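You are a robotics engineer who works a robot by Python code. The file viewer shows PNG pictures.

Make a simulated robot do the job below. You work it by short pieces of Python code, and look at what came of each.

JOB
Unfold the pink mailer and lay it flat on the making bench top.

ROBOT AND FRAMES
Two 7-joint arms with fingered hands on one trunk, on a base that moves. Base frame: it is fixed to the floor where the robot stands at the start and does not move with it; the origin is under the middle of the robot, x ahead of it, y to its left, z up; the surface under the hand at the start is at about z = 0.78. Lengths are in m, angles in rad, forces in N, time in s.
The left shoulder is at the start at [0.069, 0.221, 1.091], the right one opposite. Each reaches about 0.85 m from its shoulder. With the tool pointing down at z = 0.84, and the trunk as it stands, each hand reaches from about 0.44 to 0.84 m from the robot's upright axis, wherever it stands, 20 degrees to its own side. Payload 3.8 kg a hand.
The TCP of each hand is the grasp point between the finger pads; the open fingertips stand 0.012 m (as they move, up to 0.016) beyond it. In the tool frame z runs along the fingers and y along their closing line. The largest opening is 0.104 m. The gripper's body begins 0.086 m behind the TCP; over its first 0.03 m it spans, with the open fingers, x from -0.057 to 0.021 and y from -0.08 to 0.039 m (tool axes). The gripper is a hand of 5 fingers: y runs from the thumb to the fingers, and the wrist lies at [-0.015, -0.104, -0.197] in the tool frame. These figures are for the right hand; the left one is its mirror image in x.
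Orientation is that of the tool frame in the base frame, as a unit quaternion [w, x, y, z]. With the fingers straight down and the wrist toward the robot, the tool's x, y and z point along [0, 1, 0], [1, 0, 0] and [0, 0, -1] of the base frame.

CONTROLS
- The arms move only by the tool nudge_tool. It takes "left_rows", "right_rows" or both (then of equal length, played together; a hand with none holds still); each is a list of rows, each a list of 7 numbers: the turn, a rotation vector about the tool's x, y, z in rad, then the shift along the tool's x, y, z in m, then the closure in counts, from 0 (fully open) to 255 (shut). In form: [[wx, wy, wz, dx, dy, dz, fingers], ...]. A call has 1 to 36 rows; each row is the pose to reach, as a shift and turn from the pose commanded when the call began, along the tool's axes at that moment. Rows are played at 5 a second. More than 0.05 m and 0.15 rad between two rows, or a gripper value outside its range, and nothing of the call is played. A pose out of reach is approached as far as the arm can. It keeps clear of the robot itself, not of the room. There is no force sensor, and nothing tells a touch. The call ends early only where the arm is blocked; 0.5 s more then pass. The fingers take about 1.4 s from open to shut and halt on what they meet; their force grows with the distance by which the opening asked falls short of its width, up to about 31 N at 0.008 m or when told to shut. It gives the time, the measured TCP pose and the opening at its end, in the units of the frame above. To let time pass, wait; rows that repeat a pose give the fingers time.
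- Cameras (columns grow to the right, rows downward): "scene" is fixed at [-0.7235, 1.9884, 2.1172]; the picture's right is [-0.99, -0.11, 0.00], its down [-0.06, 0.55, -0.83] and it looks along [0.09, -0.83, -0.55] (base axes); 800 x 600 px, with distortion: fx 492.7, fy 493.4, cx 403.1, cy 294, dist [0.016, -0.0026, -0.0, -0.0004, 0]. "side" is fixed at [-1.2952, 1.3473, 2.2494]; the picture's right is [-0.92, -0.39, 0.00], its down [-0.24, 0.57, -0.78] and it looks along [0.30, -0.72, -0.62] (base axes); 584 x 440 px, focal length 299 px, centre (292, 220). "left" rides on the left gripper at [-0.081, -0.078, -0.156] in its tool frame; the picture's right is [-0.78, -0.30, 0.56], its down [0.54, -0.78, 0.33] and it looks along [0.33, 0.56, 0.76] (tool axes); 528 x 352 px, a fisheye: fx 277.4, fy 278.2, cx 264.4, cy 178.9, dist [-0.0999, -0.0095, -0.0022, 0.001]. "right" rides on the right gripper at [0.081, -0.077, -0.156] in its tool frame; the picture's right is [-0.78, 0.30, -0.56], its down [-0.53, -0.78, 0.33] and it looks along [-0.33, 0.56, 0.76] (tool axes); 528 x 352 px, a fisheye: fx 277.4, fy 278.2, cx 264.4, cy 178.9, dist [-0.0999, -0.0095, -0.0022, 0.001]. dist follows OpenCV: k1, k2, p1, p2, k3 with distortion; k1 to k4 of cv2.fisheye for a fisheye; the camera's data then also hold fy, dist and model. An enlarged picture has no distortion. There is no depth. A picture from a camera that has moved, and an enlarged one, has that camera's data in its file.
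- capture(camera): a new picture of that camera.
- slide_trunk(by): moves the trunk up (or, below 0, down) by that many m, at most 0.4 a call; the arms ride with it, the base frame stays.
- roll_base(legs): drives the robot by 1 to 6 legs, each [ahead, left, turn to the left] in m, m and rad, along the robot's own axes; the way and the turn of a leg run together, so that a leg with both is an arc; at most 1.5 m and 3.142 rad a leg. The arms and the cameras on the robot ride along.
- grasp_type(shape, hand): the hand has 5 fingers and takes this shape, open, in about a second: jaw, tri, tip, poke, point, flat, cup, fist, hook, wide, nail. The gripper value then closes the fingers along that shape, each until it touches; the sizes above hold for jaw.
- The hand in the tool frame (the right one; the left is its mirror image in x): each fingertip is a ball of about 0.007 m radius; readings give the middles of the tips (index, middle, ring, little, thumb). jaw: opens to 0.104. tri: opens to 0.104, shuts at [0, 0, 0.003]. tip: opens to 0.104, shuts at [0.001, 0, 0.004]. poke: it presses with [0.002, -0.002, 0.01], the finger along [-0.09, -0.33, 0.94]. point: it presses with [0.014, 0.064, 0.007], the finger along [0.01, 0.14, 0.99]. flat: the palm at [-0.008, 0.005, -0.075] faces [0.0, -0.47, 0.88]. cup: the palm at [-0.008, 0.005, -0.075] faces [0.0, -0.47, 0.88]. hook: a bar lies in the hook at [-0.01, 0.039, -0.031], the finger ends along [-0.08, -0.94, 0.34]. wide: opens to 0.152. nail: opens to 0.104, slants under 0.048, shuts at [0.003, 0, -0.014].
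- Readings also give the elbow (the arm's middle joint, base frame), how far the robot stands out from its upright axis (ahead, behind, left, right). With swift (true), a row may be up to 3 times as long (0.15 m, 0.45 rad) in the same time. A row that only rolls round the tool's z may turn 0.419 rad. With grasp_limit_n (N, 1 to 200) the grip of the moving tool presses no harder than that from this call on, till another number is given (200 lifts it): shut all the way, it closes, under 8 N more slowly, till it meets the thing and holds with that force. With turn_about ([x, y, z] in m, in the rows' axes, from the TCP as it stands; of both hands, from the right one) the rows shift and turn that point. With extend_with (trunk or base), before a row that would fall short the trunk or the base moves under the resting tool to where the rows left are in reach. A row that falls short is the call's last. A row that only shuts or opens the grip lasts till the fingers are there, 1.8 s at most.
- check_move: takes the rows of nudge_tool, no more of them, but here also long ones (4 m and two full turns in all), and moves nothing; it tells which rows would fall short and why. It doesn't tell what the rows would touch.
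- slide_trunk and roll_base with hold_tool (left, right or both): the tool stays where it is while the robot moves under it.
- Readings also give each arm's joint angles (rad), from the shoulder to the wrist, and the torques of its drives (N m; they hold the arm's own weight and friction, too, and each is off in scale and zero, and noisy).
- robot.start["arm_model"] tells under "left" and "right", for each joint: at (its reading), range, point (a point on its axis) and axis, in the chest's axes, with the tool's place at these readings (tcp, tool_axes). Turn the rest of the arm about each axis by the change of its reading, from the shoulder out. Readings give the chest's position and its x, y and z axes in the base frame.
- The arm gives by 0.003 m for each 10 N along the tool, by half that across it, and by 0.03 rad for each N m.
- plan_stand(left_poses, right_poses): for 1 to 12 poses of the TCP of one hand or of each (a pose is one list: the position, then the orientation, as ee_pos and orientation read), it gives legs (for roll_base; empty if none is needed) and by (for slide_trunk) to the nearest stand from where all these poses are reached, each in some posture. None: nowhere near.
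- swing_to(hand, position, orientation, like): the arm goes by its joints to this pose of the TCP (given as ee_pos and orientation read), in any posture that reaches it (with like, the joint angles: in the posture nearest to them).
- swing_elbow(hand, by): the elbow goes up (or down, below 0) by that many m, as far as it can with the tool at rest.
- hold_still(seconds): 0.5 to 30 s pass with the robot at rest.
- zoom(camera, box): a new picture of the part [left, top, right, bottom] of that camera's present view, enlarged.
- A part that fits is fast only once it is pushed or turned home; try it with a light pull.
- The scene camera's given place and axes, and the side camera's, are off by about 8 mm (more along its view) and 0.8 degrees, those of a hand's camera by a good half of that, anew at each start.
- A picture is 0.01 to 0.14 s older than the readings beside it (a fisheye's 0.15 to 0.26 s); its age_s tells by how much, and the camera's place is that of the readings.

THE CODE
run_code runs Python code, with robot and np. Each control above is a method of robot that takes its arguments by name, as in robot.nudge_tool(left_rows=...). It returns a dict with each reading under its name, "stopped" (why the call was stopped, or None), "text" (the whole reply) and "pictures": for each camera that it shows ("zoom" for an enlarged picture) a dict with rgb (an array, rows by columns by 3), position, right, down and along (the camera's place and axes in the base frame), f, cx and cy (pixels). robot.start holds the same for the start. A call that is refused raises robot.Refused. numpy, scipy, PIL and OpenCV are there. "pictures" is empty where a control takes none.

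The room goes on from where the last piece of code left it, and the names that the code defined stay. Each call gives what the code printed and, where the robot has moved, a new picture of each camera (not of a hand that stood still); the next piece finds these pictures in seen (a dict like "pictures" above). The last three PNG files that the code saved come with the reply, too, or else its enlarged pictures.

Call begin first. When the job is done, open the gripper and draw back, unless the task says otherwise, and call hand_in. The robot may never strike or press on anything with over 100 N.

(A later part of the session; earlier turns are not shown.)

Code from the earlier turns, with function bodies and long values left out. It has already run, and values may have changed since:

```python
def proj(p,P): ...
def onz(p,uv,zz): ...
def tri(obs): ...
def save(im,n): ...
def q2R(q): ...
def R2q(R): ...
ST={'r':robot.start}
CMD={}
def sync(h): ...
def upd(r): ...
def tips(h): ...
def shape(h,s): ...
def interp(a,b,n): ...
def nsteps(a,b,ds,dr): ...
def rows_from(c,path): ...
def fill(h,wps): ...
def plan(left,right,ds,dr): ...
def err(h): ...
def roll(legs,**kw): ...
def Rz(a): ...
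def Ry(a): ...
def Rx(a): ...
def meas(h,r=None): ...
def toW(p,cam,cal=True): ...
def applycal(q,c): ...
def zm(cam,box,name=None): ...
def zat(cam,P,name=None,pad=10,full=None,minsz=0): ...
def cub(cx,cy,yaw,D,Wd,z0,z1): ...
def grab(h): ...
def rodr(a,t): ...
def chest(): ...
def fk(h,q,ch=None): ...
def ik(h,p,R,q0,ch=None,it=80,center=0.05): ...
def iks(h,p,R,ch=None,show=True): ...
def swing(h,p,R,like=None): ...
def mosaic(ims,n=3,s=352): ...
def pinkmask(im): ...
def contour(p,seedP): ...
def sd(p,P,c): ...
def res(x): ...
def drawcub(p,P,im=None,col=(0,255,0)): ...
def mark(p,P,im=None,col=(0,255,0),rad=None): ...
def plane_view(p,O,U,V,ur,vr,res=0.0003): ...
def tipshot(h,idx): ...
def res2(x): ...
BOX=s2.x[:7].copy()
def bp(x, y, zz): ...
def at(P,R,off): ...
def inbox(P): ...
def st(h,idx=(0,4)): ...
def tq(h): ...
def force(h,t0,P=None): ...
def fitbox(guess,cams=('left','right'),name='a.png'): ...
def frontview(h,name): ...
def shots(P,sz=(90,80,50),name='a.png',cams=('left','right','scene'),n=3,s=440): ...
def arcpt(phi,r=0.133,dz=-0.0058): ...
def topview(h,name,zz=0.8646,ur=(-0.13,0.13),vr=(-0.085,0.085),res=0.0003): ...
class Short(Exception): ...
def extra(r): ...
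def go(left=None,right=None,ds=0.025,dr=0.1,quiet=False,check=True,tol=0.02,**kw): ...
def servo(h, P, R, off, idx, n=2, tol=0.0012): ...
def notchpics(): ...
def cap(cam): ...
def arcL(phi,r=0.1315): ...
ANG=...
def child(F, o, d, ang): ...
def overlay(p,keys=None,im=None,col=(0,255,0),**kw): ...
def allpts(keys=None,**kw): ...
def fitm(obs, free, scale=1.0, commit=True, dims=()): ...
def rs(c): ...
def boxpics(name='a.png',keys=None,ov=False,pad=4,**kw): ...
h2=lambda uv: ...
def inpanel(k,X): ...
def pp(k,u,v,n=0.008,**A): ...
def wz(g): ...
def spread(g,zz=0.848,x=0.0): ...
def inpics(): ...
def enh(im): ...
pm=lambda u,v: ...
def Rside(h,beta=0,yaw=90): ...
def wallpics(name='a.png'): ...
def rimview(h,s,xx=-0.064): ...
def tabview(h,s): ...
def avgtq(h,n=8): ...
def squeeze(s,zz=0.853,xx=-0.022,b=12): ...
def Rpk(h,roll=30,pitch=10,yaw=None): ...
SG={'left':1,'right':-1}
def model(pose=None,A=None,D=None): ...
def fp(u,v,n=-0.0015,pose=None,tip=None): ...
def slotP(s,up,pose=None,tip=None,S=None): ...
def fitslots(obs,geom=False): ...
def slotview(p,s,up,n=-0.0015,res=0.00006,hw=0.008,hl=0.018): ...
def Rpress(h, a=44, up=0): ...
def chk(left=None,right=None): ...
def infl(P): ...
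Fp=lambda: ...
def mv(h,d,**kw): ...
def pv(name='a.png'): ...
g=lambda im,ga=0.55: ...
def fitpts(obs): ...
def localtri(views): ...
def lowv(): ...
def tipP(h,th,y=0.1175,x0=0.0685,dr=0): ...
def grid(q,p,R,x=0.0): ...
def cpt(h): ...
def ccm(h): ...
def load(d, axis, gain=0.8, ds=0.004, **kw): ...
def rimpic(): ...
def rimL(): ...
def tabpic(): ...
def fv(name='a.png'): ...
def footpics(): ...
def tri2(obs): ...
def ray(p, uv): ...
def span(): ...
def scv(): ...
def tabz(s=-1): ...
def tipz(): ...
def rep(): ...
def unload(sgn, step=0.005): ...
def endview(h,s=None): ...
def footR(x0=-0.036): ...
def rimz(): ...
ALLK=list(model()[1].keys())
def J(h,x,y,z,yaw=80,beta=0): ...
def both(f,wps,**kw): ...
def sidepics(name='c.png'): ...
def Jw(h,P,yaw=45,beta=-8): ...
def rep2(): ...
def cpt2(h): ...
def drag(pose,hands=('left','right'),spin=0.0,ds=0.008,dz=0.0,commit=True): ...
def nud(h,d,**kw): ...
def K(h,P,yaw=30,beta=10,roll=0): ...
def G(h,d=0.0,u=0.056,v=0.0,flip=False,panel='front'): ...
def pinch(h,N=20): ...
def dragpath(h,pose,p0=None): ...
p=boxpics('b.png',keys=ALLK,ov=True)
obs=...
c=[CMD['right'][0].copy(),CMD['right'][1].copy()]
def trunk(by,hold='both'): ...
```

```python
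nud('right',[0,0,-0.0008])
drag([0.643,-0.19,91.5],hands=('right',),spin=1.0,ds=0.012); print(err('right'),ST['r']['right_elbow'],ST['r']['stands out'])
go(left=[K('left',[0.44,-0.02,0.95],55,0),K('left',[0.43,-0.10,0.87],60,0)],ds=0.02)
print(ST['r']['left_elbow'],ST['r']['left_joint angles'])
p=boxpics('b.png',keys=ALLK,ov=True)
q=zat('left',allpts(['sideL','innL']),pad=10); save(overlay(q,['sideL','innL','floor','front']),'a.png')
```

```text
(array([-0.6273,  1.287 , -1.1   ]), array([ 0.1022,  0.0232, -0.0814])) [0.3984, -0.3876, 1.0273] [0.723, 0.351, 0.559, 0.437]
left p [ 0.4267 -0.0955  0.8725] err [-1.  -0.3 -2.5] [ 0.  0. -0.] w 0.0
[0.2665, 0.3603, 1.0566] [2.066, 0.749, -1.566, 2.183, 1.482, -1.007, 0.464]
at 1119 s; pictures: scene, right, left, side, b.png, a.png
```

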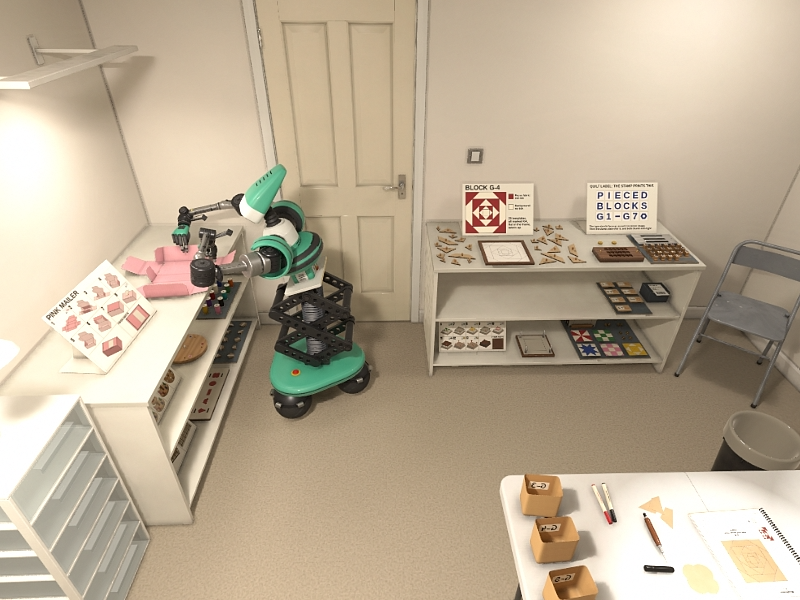

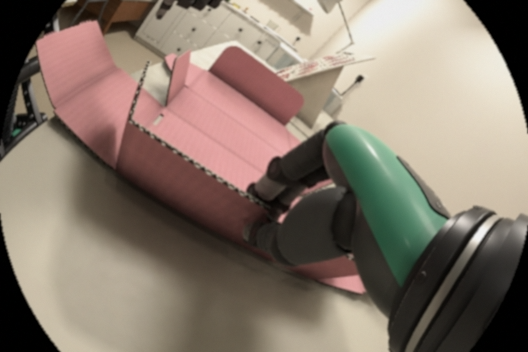

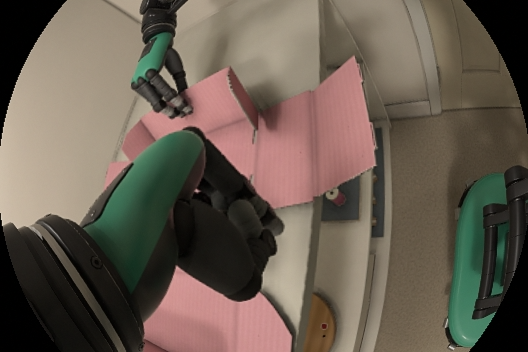

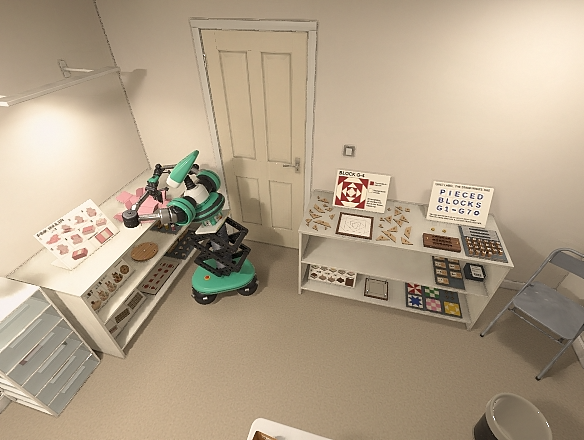

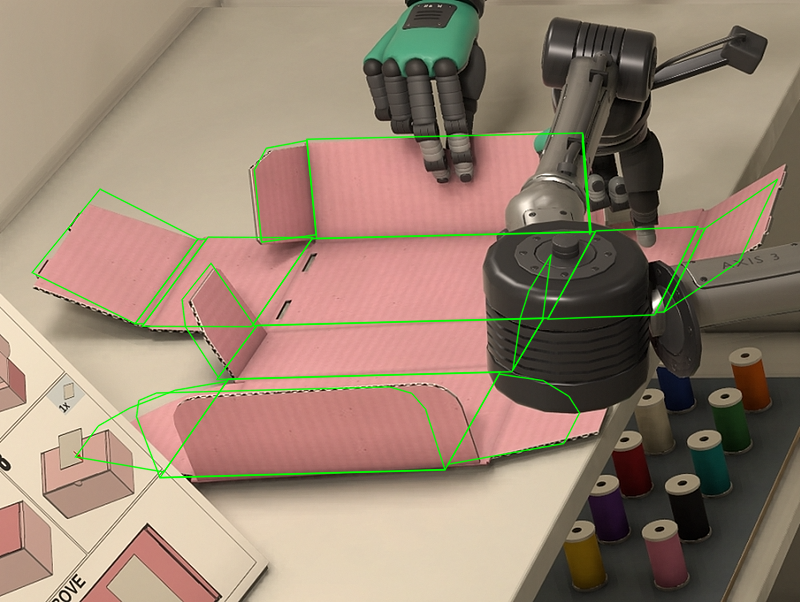

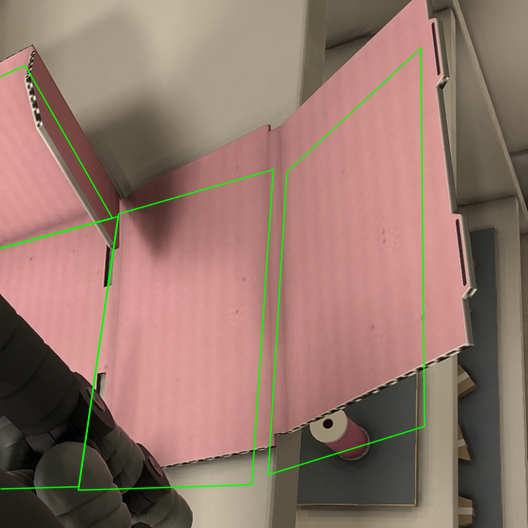

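```python
obs=[(p,'front',2,(310,140)),(p,'floor',0,(316,237)),(p,'floor',1,(266,328)),(p,'lid',2,(480,462)),(p,'sideR',2,(146,326)),(p,'innR',2,(33,289)),(p,'innR',1,(89,206)),(p,'sideL',2,(703,209)),(p,'innL',2,(785,165)),
(q,'sideL',3,(120,205)),(q,'sideL',2,(269,125)),(q,'sideL',1,(274,446)),(q,'innL',1,(473,345))]
fitm(obs,['pose','front','sideL','innL','sideR','innR'])
print('edge',onz(q,(301,20),0.78),onz(q,(300,90),0.78),onz(q,(273,515),0.78))
save(overlay(p),'b.png'); save(overlay(q,['sideL','innL','floor','front']),'a.png')
```

```text
pose [ 0.636  -0.1924 95.2257] {'front': np.float64(58.2), 'sideL': np.float64(6.7), 'innL': np.float64(20.2), 'sideR': np.float64(6.1), 'innR': np.float64(18.3)} {} res [ 1.9  5.2  1.   4.1  4.7  1.   0.6  0.8  3.3 10.2  3.8  9.3  2.9]
edge [ 0.4447 -0.3445  0.78  ] [ 0.4422 -0.3042  0.78  ] [ 0.4384 -0.1161  0.78  ]
at 1119 s; pictures: b.png, a.png
```

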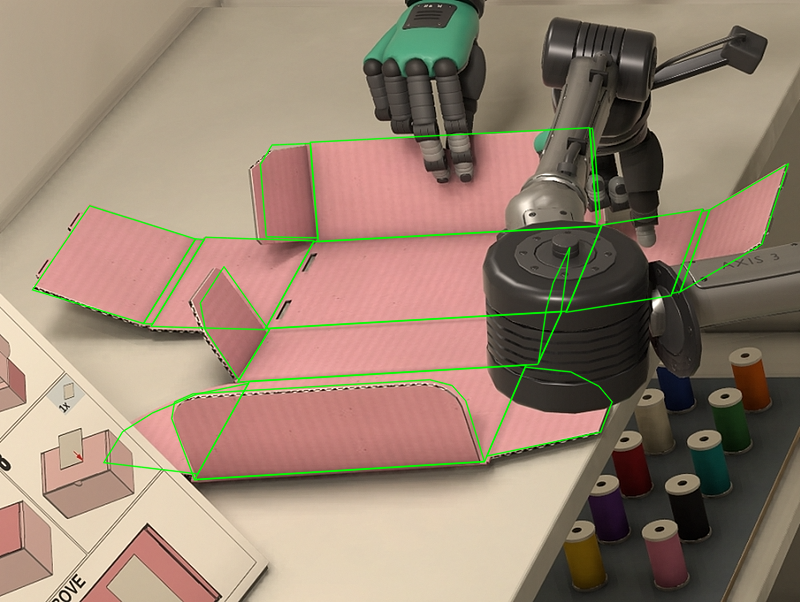

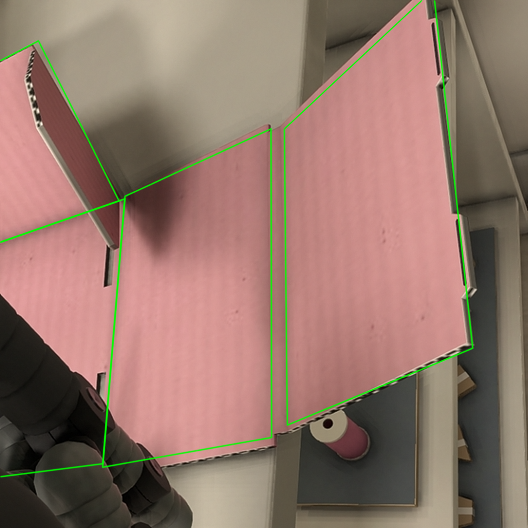

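```python
drag([0.639,-0.19,91.0],hands=('right',),spin=1.0,ds=0.004)
def flatpt(k,u,v,n=0.0095,**A):
    Z={a:0 for a in ANG if a not in ('front','tip','tuck')}; Z.update(A); return pp(k,u,v,n,**Z)
P0=flatpt('innL',0.055,-0.03); print(P0)
go(left=[K('left',P0+[0.012,0,0.06],60,0),K('left',P0+[0.006,0,0.03],60,0),K('left',P0+[0,0,0.002],60,0)],ds=0.008)
q=zat('left',[flatpt('rimL',0,v,0) for v in(-0.1,0.1)],pad=6); save(q['rgb'],'a.png')
im=plane_view(q,[0.442,-0.19,0.7815],[0,-1,0],[1,0,0],(-0.11,0.11),(-0.04,0.04),res=0.0002); save(im,'b.png')
```

```text
[ 0.3825 -0.1645  0.7907]
left p [ 0.3804 -0.1609  0.7962] err [ 0.2 -1.2 -1.5] [ 0.1  0.1 -0. ] w 0.0
at 1125 s; pictures: scene, right, left, side, a.png, b.png
```

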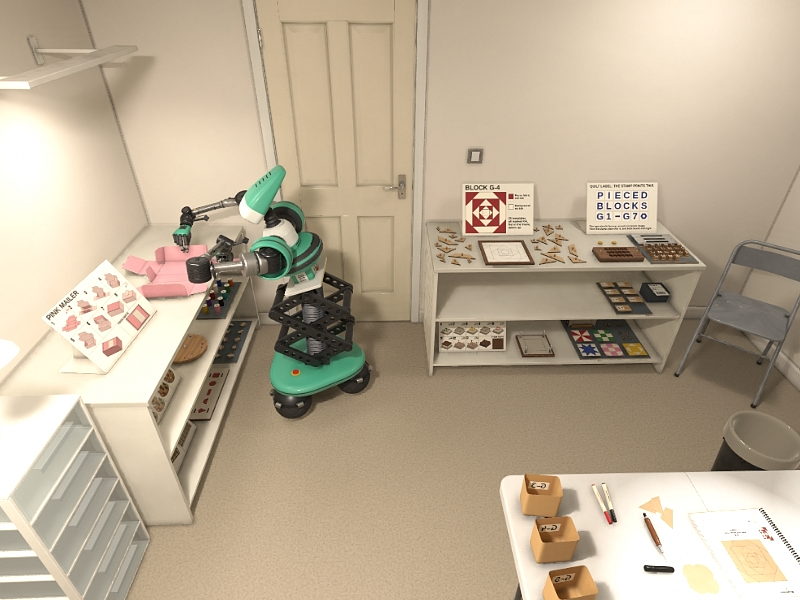

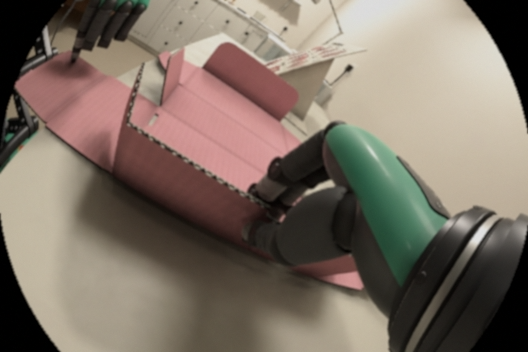

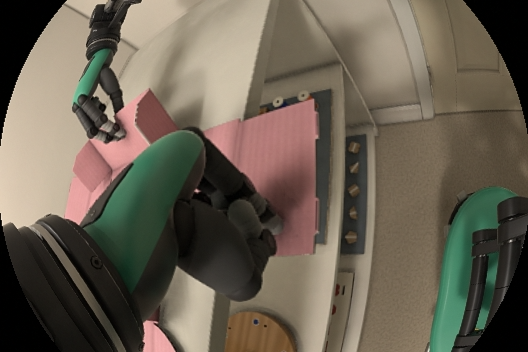

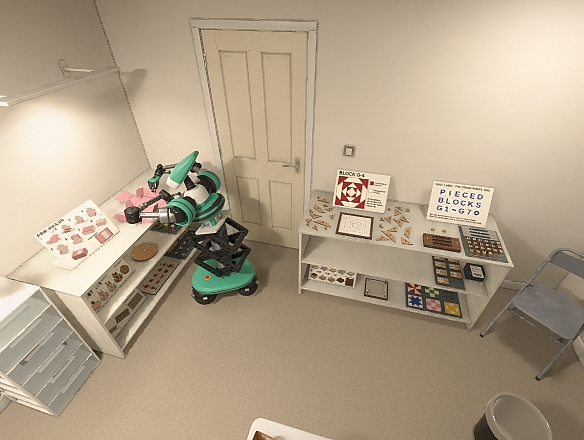

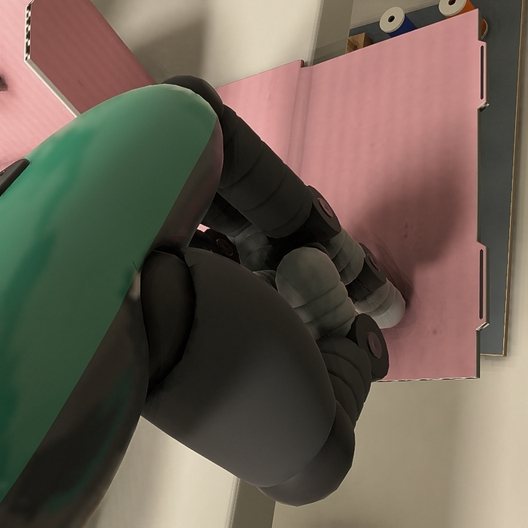

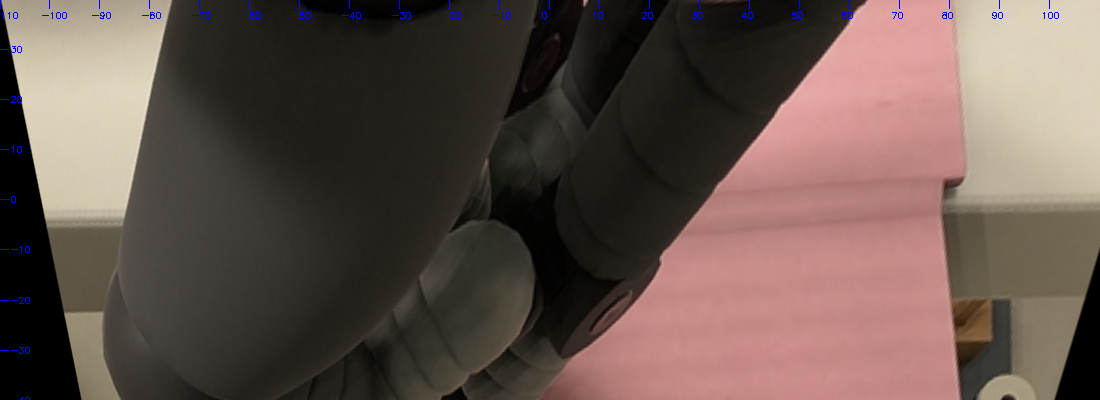

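```python
go(left=[K('left',[0.43,-0.10,0.87],60,0)],ds=0.015,quiet=True)
BOX[:3]=[0.636,-0.1916,93.3]
drag([0.641,-0.197,90.5],hands=('right',),spin=1.0,ds=0.002)
P0=flatpt('innL',0.055,-0.052); print(P0)
go(left=[K('left',P0+[0.012,0,0.06],80,0),K('left',P0+[0.006,0,0.03],80,0),K('left',P0+[0,0,0.002],80,0)],ds=0.008)
def edgeview(h,name='b.png',yc=None):
    yc=BOX[1] if yc is None else yc
    q=zat(h,[[0.442,yc+v,0.78] for v in(-0.11,0.11)],pad=6)
    im=plane_view(q,[0.442,yc,0.7815],[0,-1,0],[1,0,0],(-0.11,0.11),(-0.04,0.04),res=0.0002); save(im,name); return q
q=edgeview('left')
```

```text
[ 0.3846 -0.1472  0.7907]
left p [ 0.3843 -0.1434  0.7966] err [ 0.3 -1.5 -1.1] [-0.   0.2  0.1] w 0.0
at 1132 s; pictures: scene, right, left, side, b.png
```

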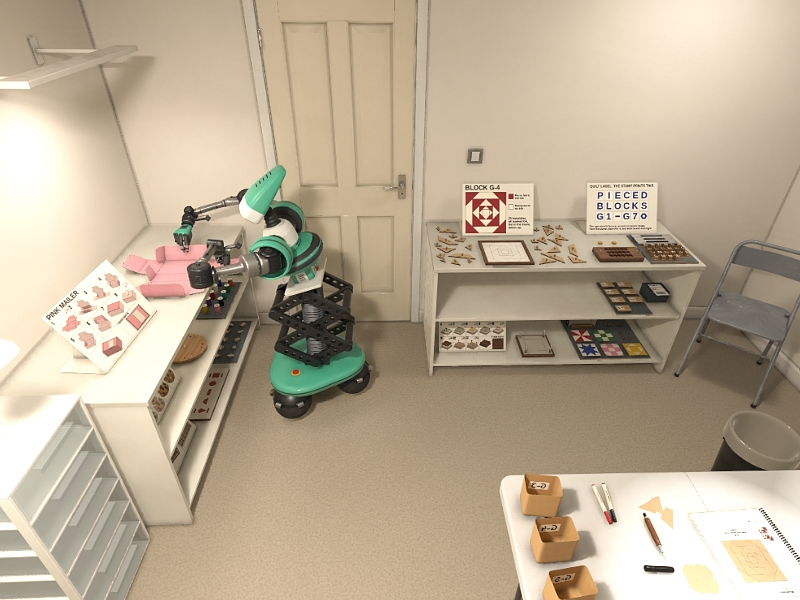

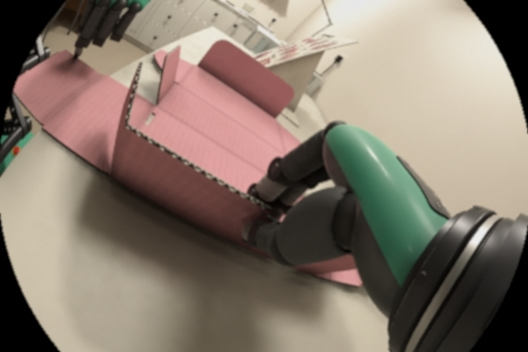

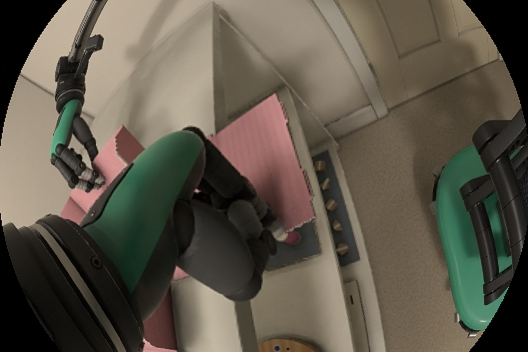

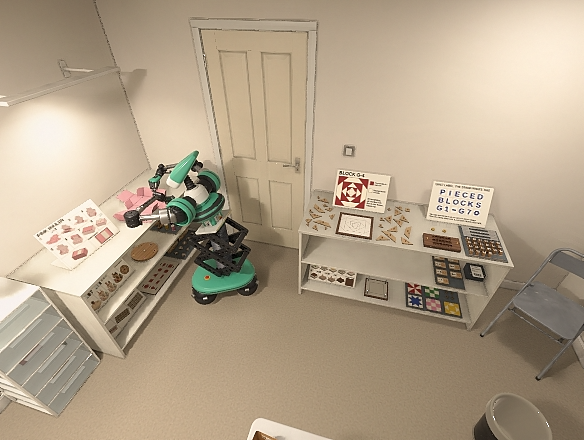

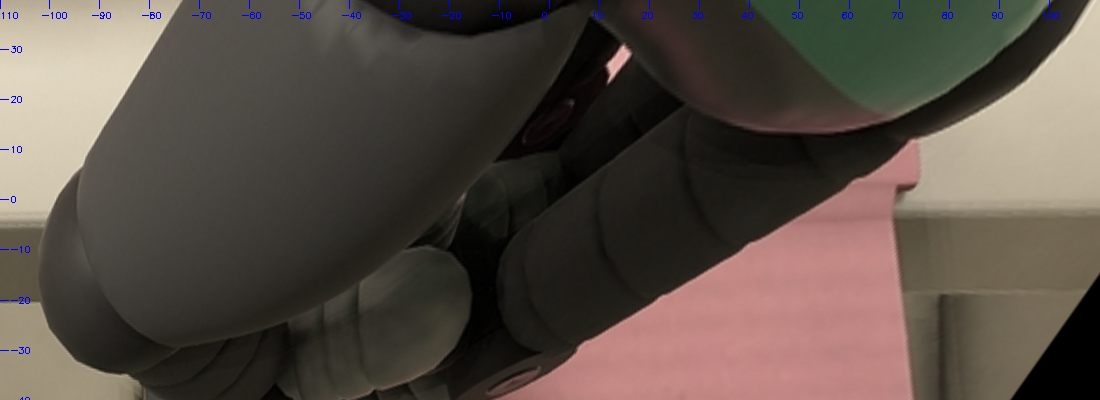

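```python
P0=flatpt('innL',0.058,-0.042)
go(left=[K('left',P0+[0.012,0,0.05],80,0),K('left',P0+[0.012,0,0.05],30,0),K('left',P0+[0,0,0.002],30,0)],ds=0.01)
q=edgeview('left'); save(q['rgb'],'a.png')
```

```text
left p [ 0.3773 -0.1548  0.7972] err [ 0.  -0.5 -0.5] [ 0.2  0.4 -0.2] w 0.0
at 1136 s; pictures: scene, left, side, b.png, a.png
```

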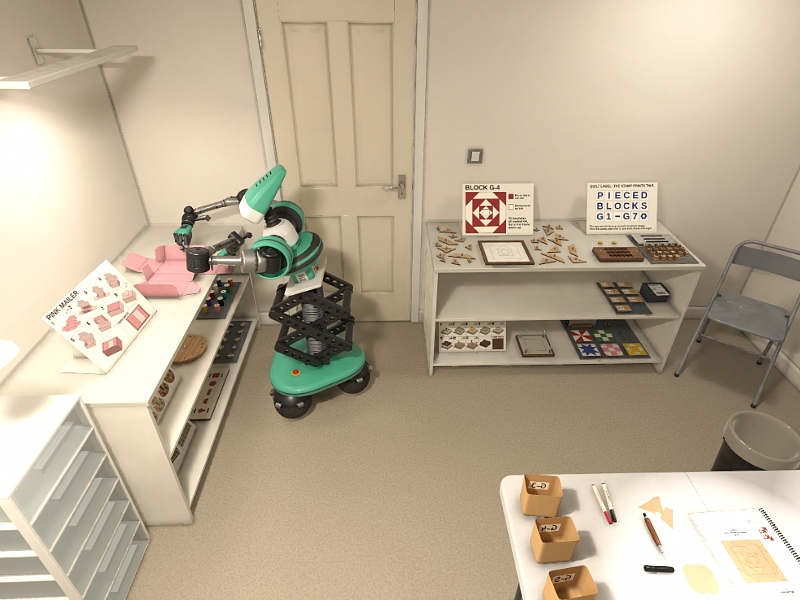

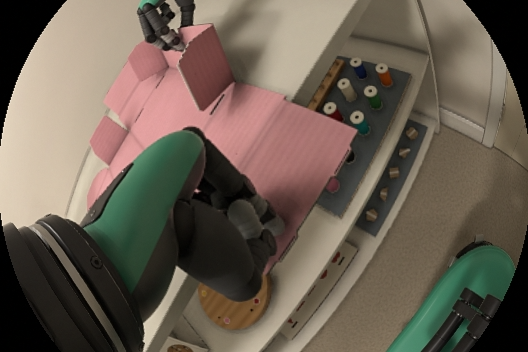

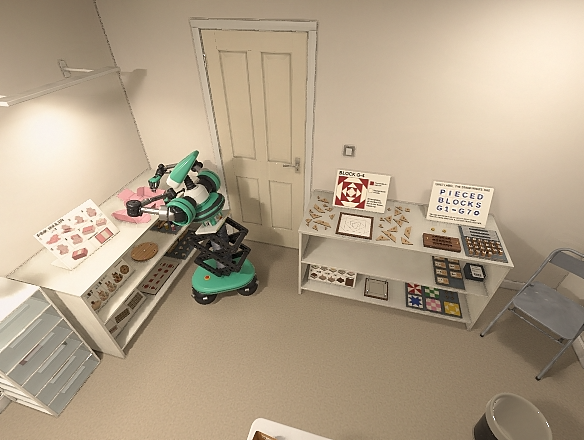

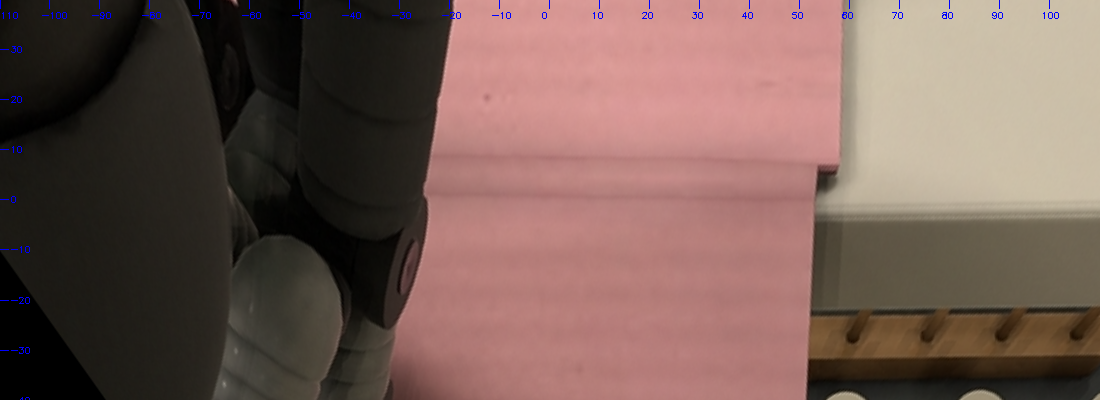

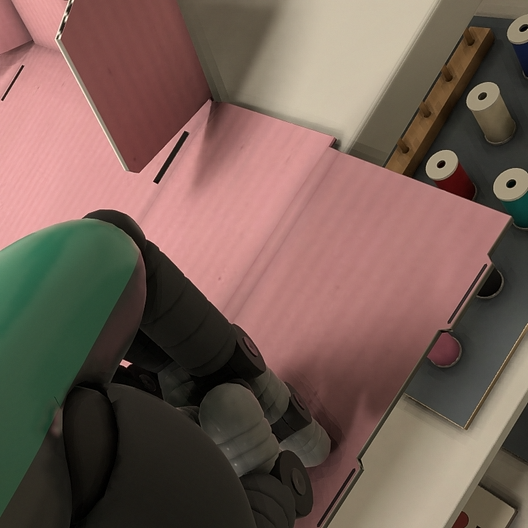

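```python
BOX[:3]=[0.642,-0.192,88.8]
def arc(h,k,u,v,angs,key=None,yaw=30,beta=0,ds=0.004,**A):
    go(**{h:[K(h,flatpt(k,u,v,**{**A,(key or k):a}),yaw,beta) for a in angs]},ds=ds,quiet=True)
arc('left','innL',0.058,-0.035,[0,-8,-16,-24]); upd(robot.hold_still(seconds=2))
qa=zat('right',allpts(['sideL','innL']),pad=25)
arc('left','innL',0.058,-0.035,[-12,0,15],ds=0.006)
go(left=[K('left',[0.40,-0.12,0.86],30,0)],ds=0.015,quiet=True)
qb=zat('right',allpts(['sideL','innL']),pad=25)
ql=zat('left',allpts(['sideL','innL']),pad=15)
save(mosaic([qa['rgb'],qb['rgb'],ql['rgb']],3,528),'a.png')
p=boxpics('b.png')
```

```text
at 1146 s; pictures: scene, left, side, a.png, b.png
```

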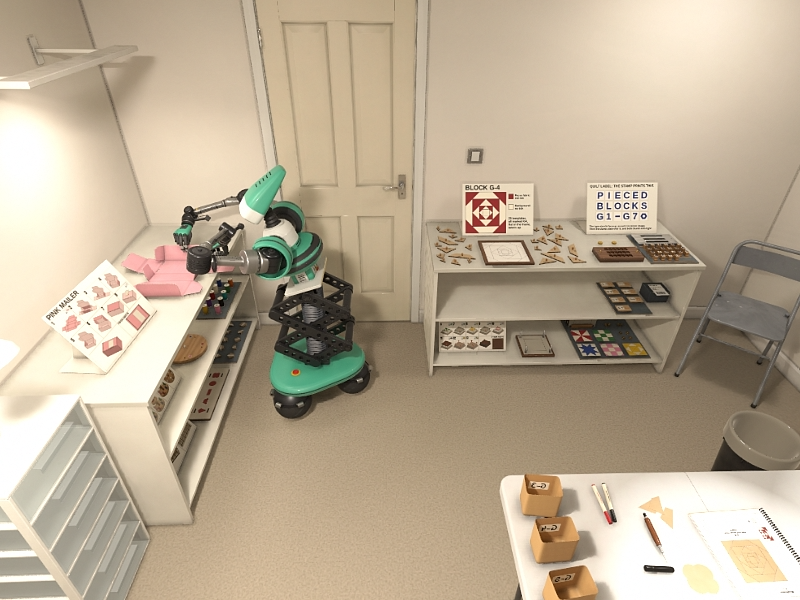

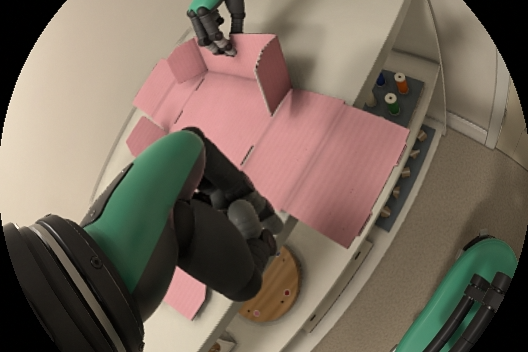

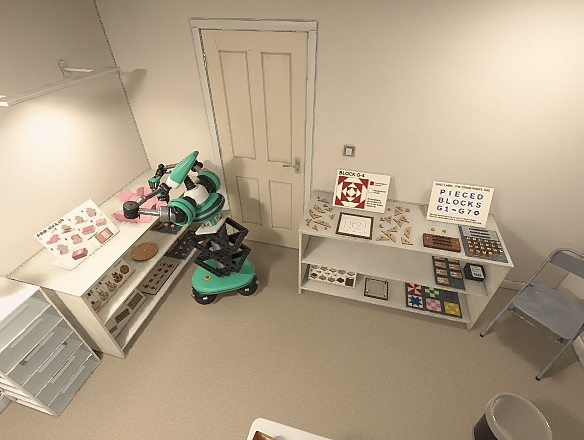

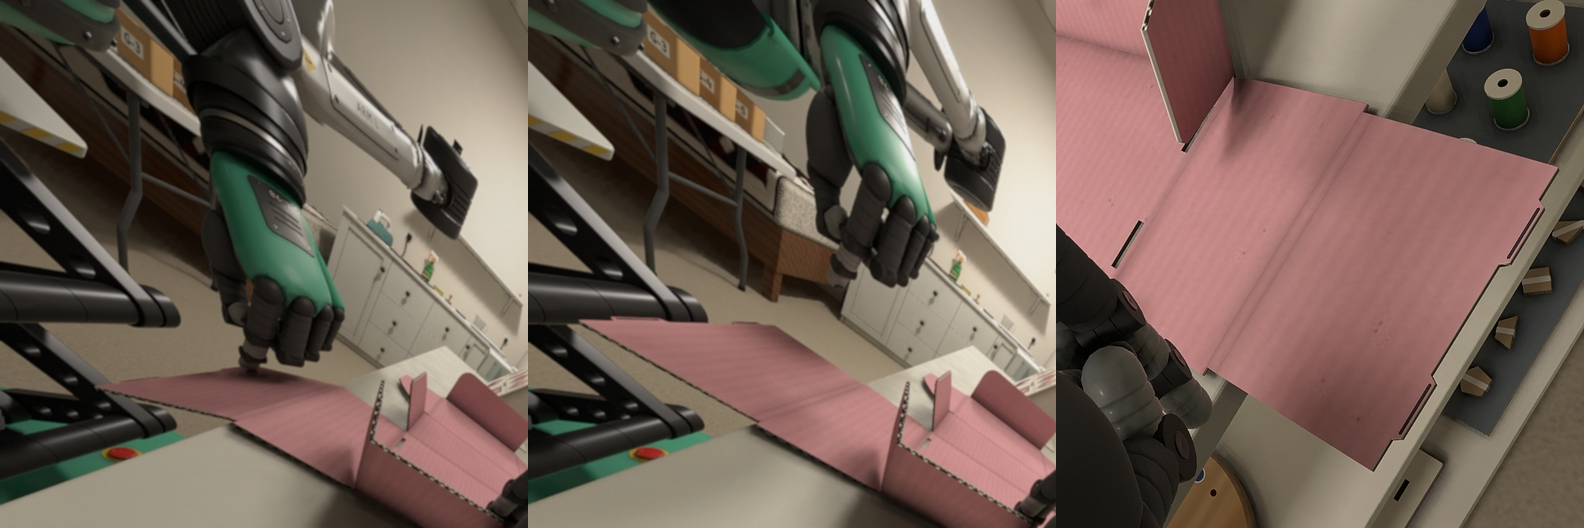

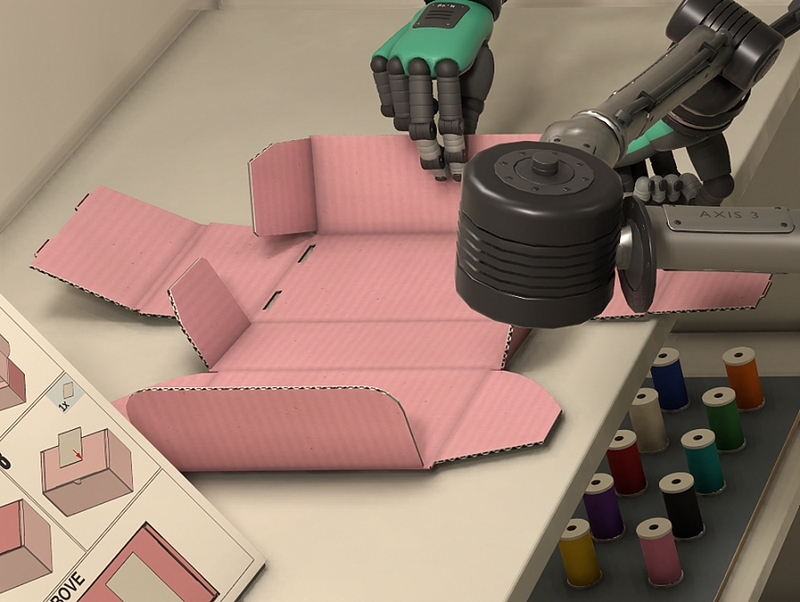

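```python
def profile(q,S,end=-1,ur=(-0.01,0.18),vr=(-0.04,0.05),res=0.0002,off=0.0645):
    s=1 if S=='L' else -1; Rb=Rz(BOX[2])
    return plane_view(q,bp(end*off,s*0.1125,0.78),s*Rb[:,1],[0,0,1],ur,vr,res)
save(np.vstack([g(profile(qa,'L'),0.7),g(profile(qb,'L'),0.7)]),'a.png')
z1=zat('scene',allpts(['sideR','innR']),pad=2); save(z1['rgb'],'b.png')
save(profile(z1,'R',1),'c.png')
```

```text
at 1146 s; pictures: a.png, b.png, c.png
```

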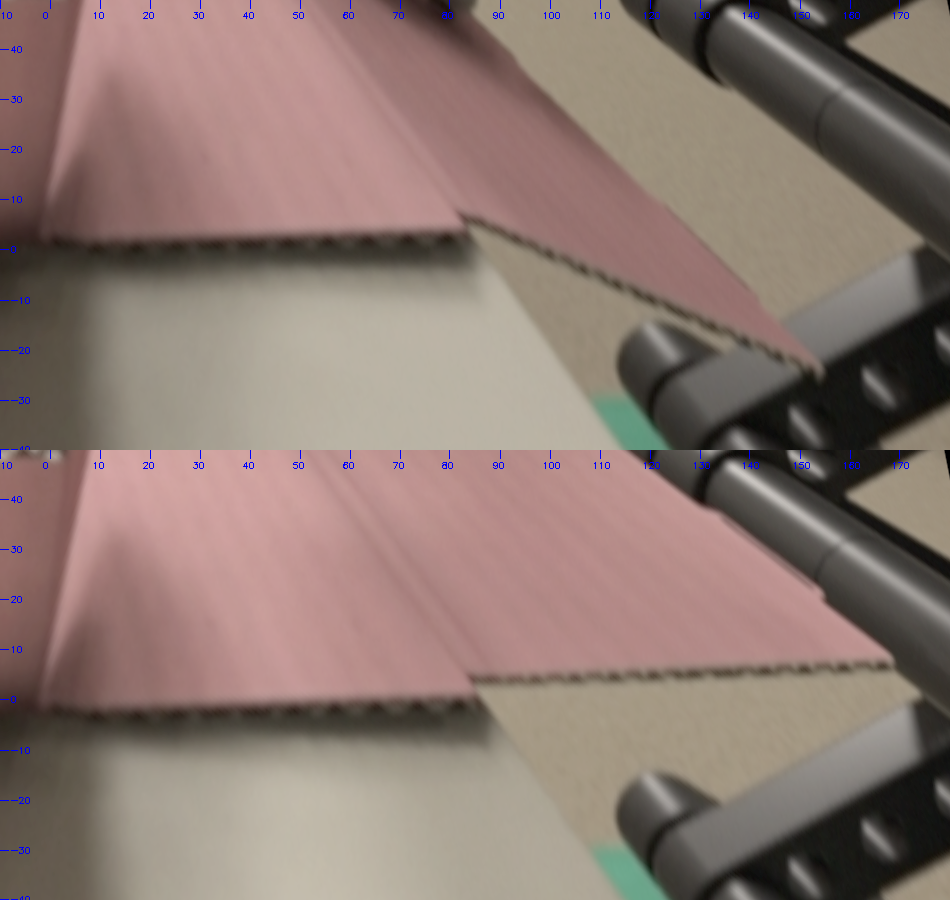

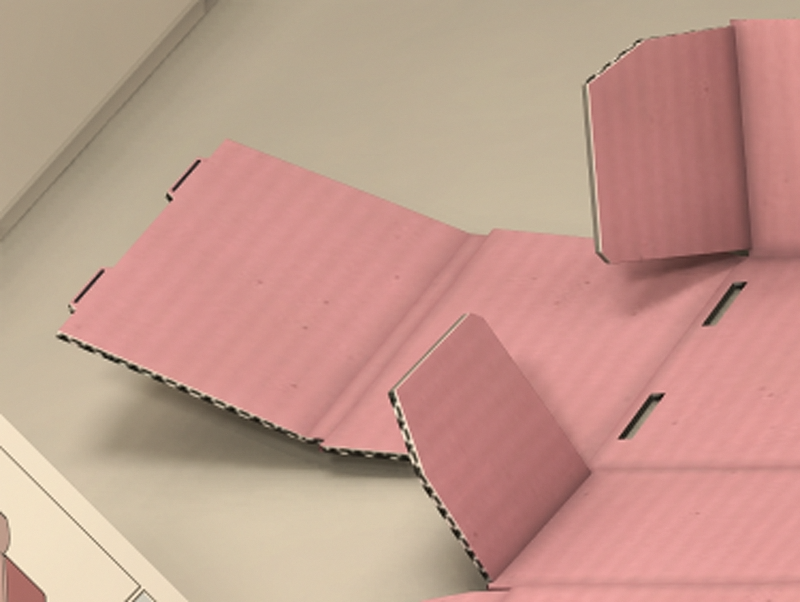

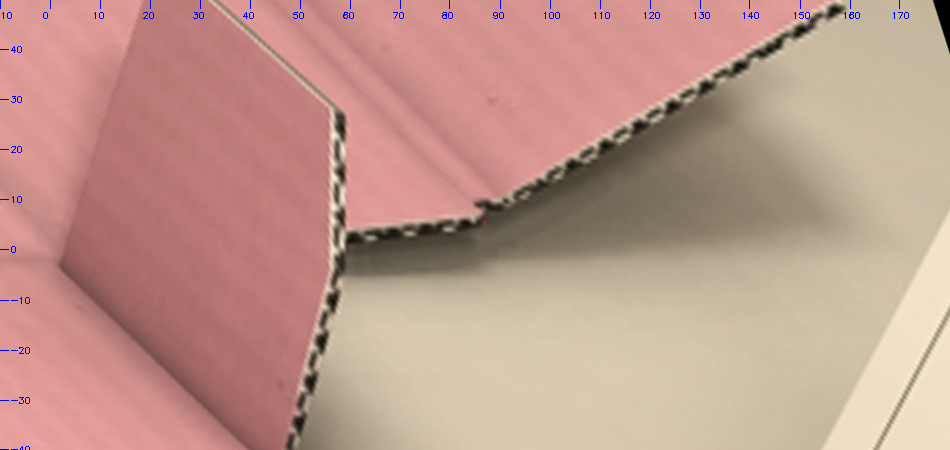

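```python
ANG.update(sideL=1.5,rimL=0,innL=0.5,sideR=6,rimR=-6,innR=31)
ims=[]
for cam,end,ms in (('right',-1,50),('left',1,50),('left',-1,50),('scene',1,16)):
    z=zat(cam,[bp(end*0.0645,0.198,0.783)],minsz=ms,pad=2)
    ims.append(g(profile(z,'L',end,(0.065,0.11),(-0.015,0.022),0.0001),0.75))
save(mosaic(ims,2,450),'a.png')
```

```text
at 1146 s; pictures: a.png
```

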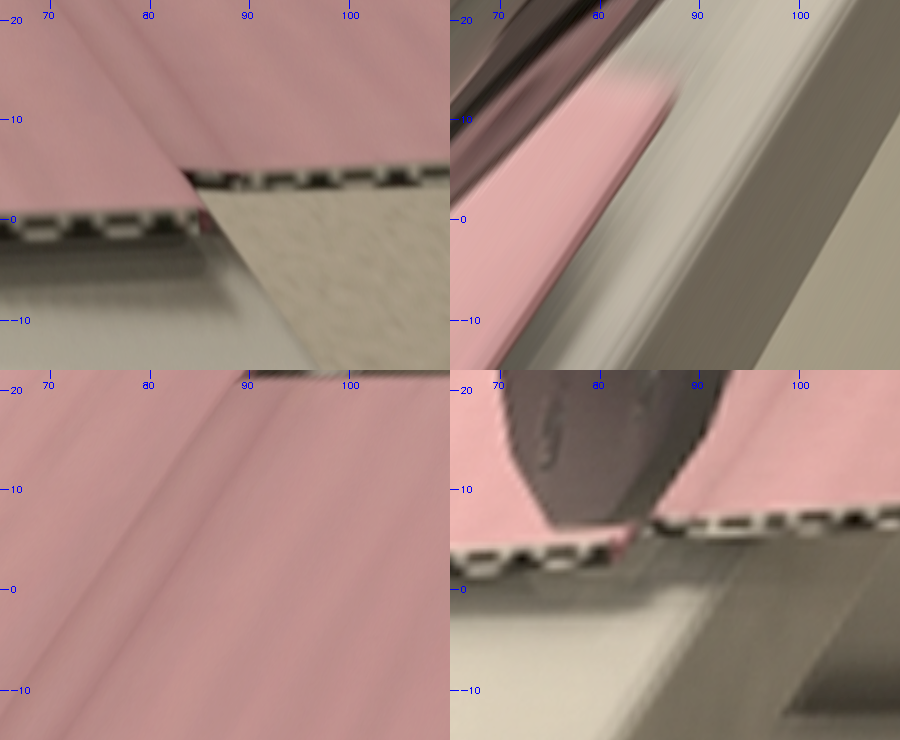

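```python
go(left=[K('left',flatpt('innL',0.058,-0.035,innL=12),30,0)],ds=0.015,quiet=True)
arc('left','innL',0.058,-0.035,[0,-10,-20,-29]); upd(robot.hold_still(seconds=2))
arc('left','innL',0.058,-0.035,[-12,0,15],ds=0.006)
go(left=[K('left',[0.40,-0.10,0.87],30,0)],ds=0.015,quiet=True)
qb=zat('right',allpts(['sideL','innL']),pad=25)
z=zat('right',[bp(-0.0645,0.198,0.783)],minsz=50,pad=2)
save(g(profile(qb,'L',vr=(-0.02,0.03)),0.7),'a.png'); save(g(profile(z,'L',-1,(0.065,0.11),(-0.015,0.022),0.0001),0.75),'b.png')
p=boxpics('c.png',keys=ALLK,ov=True)
```

```text
at 1158 s; pictures: scene, left, side, a.png, b.png, c.png
```

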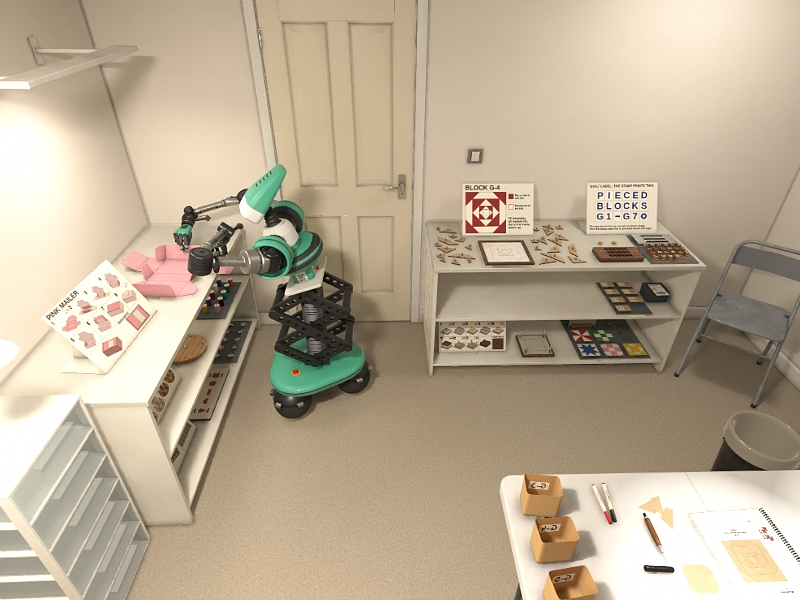

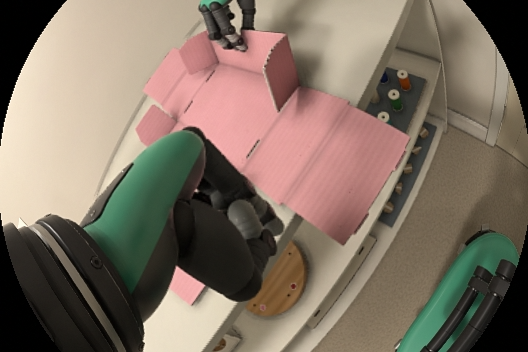

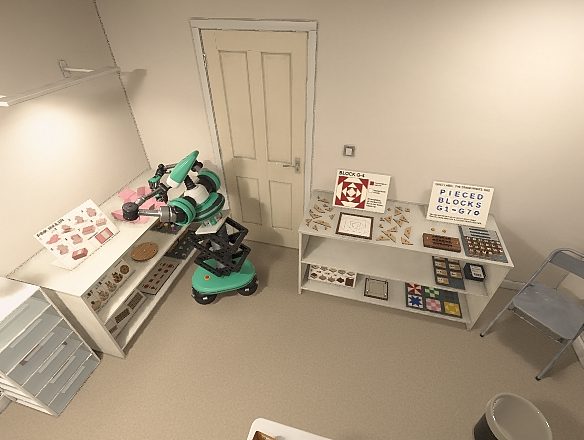

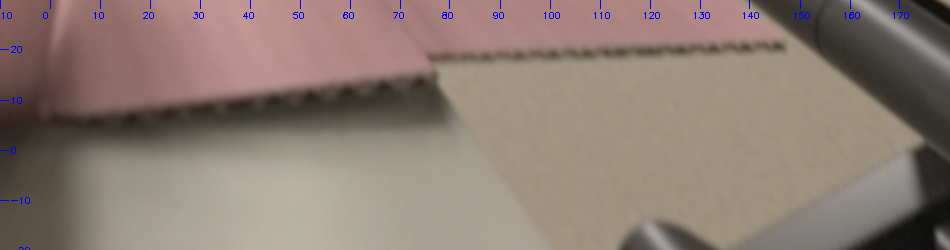

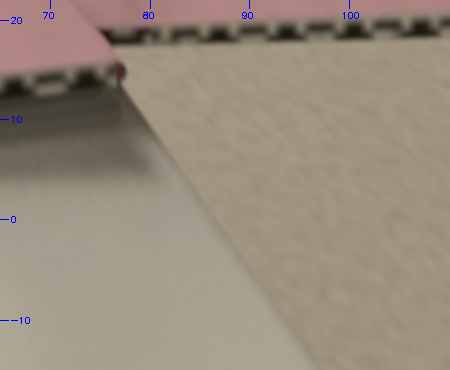

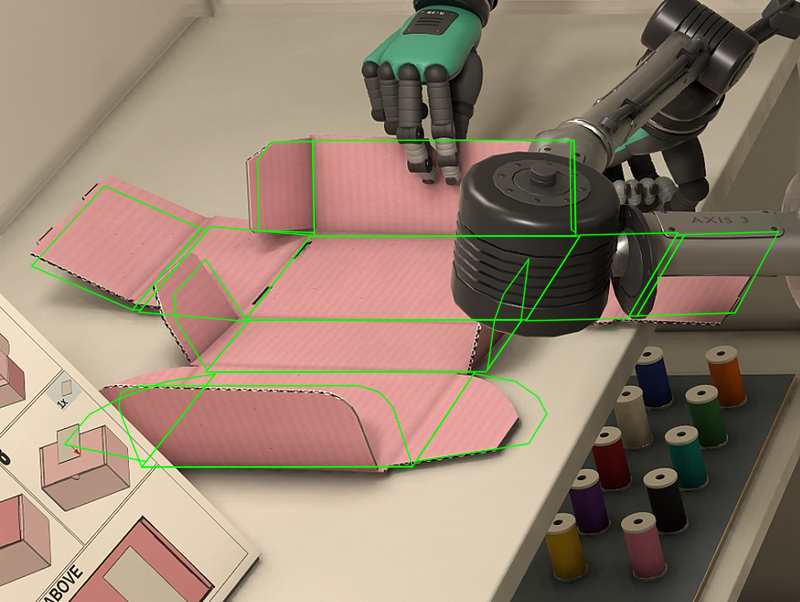

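```python
obs=[(p,'front',2,(310,135)),(p,'floor',0,(313,234)),(p,'floor',1,(241,319)),(p,'lid',2,(381,470)),(p,'sideR',2,(137,302)),(p,'innR',2,(30,254)),(p,'innR',1,(108,177)),(p,'innL',1,(722,323))]
fitm(obs,['pose','front','innR','innL'])
Rh=CMD['right'][1]; print('hand yaw',np.degrees(np.arctan2(-Rh[0,0],Rh[1,0])))
save(overlay(p),'c.png')
drag([BOX[0],-0.19,BOX[2]+4],hands=('right',),spin=1.0,ds=0.002)
h0=meas('right')[0]; z0=CMD['right'][0][2]
roll([[-0.10,0,0]]); CMD['right'][0][2]=z0
d=meas('right')[0]-h0; print(d); BOX[:2]+=d[:2]
Rh=CMD['right'][1]; print('hand yaw',np.degrees(np.arctan2(-Rh[0,0],Rh[1,0])))
p=boxpics('b.png',keys=ALLK,ov=True)
```

```text
pose [ 0.646  -0.1927 85.6337] {'front': np.float64(66.9), 'innR': np.float64(31.0), 'innL': np.float64(-0.4)} {} res [1.5 2.2 4.5 2.3 2.9 2.1 4.3 2.2]
hand yaw 86.28485398871878
None [-0.0997, -0.089, 0.133]
[-0.101   0.0029 -0.0012]
hand yaw 90.41594884998344
at 1161 s; pictures: scene, right, left, side, c.png, b.png
```

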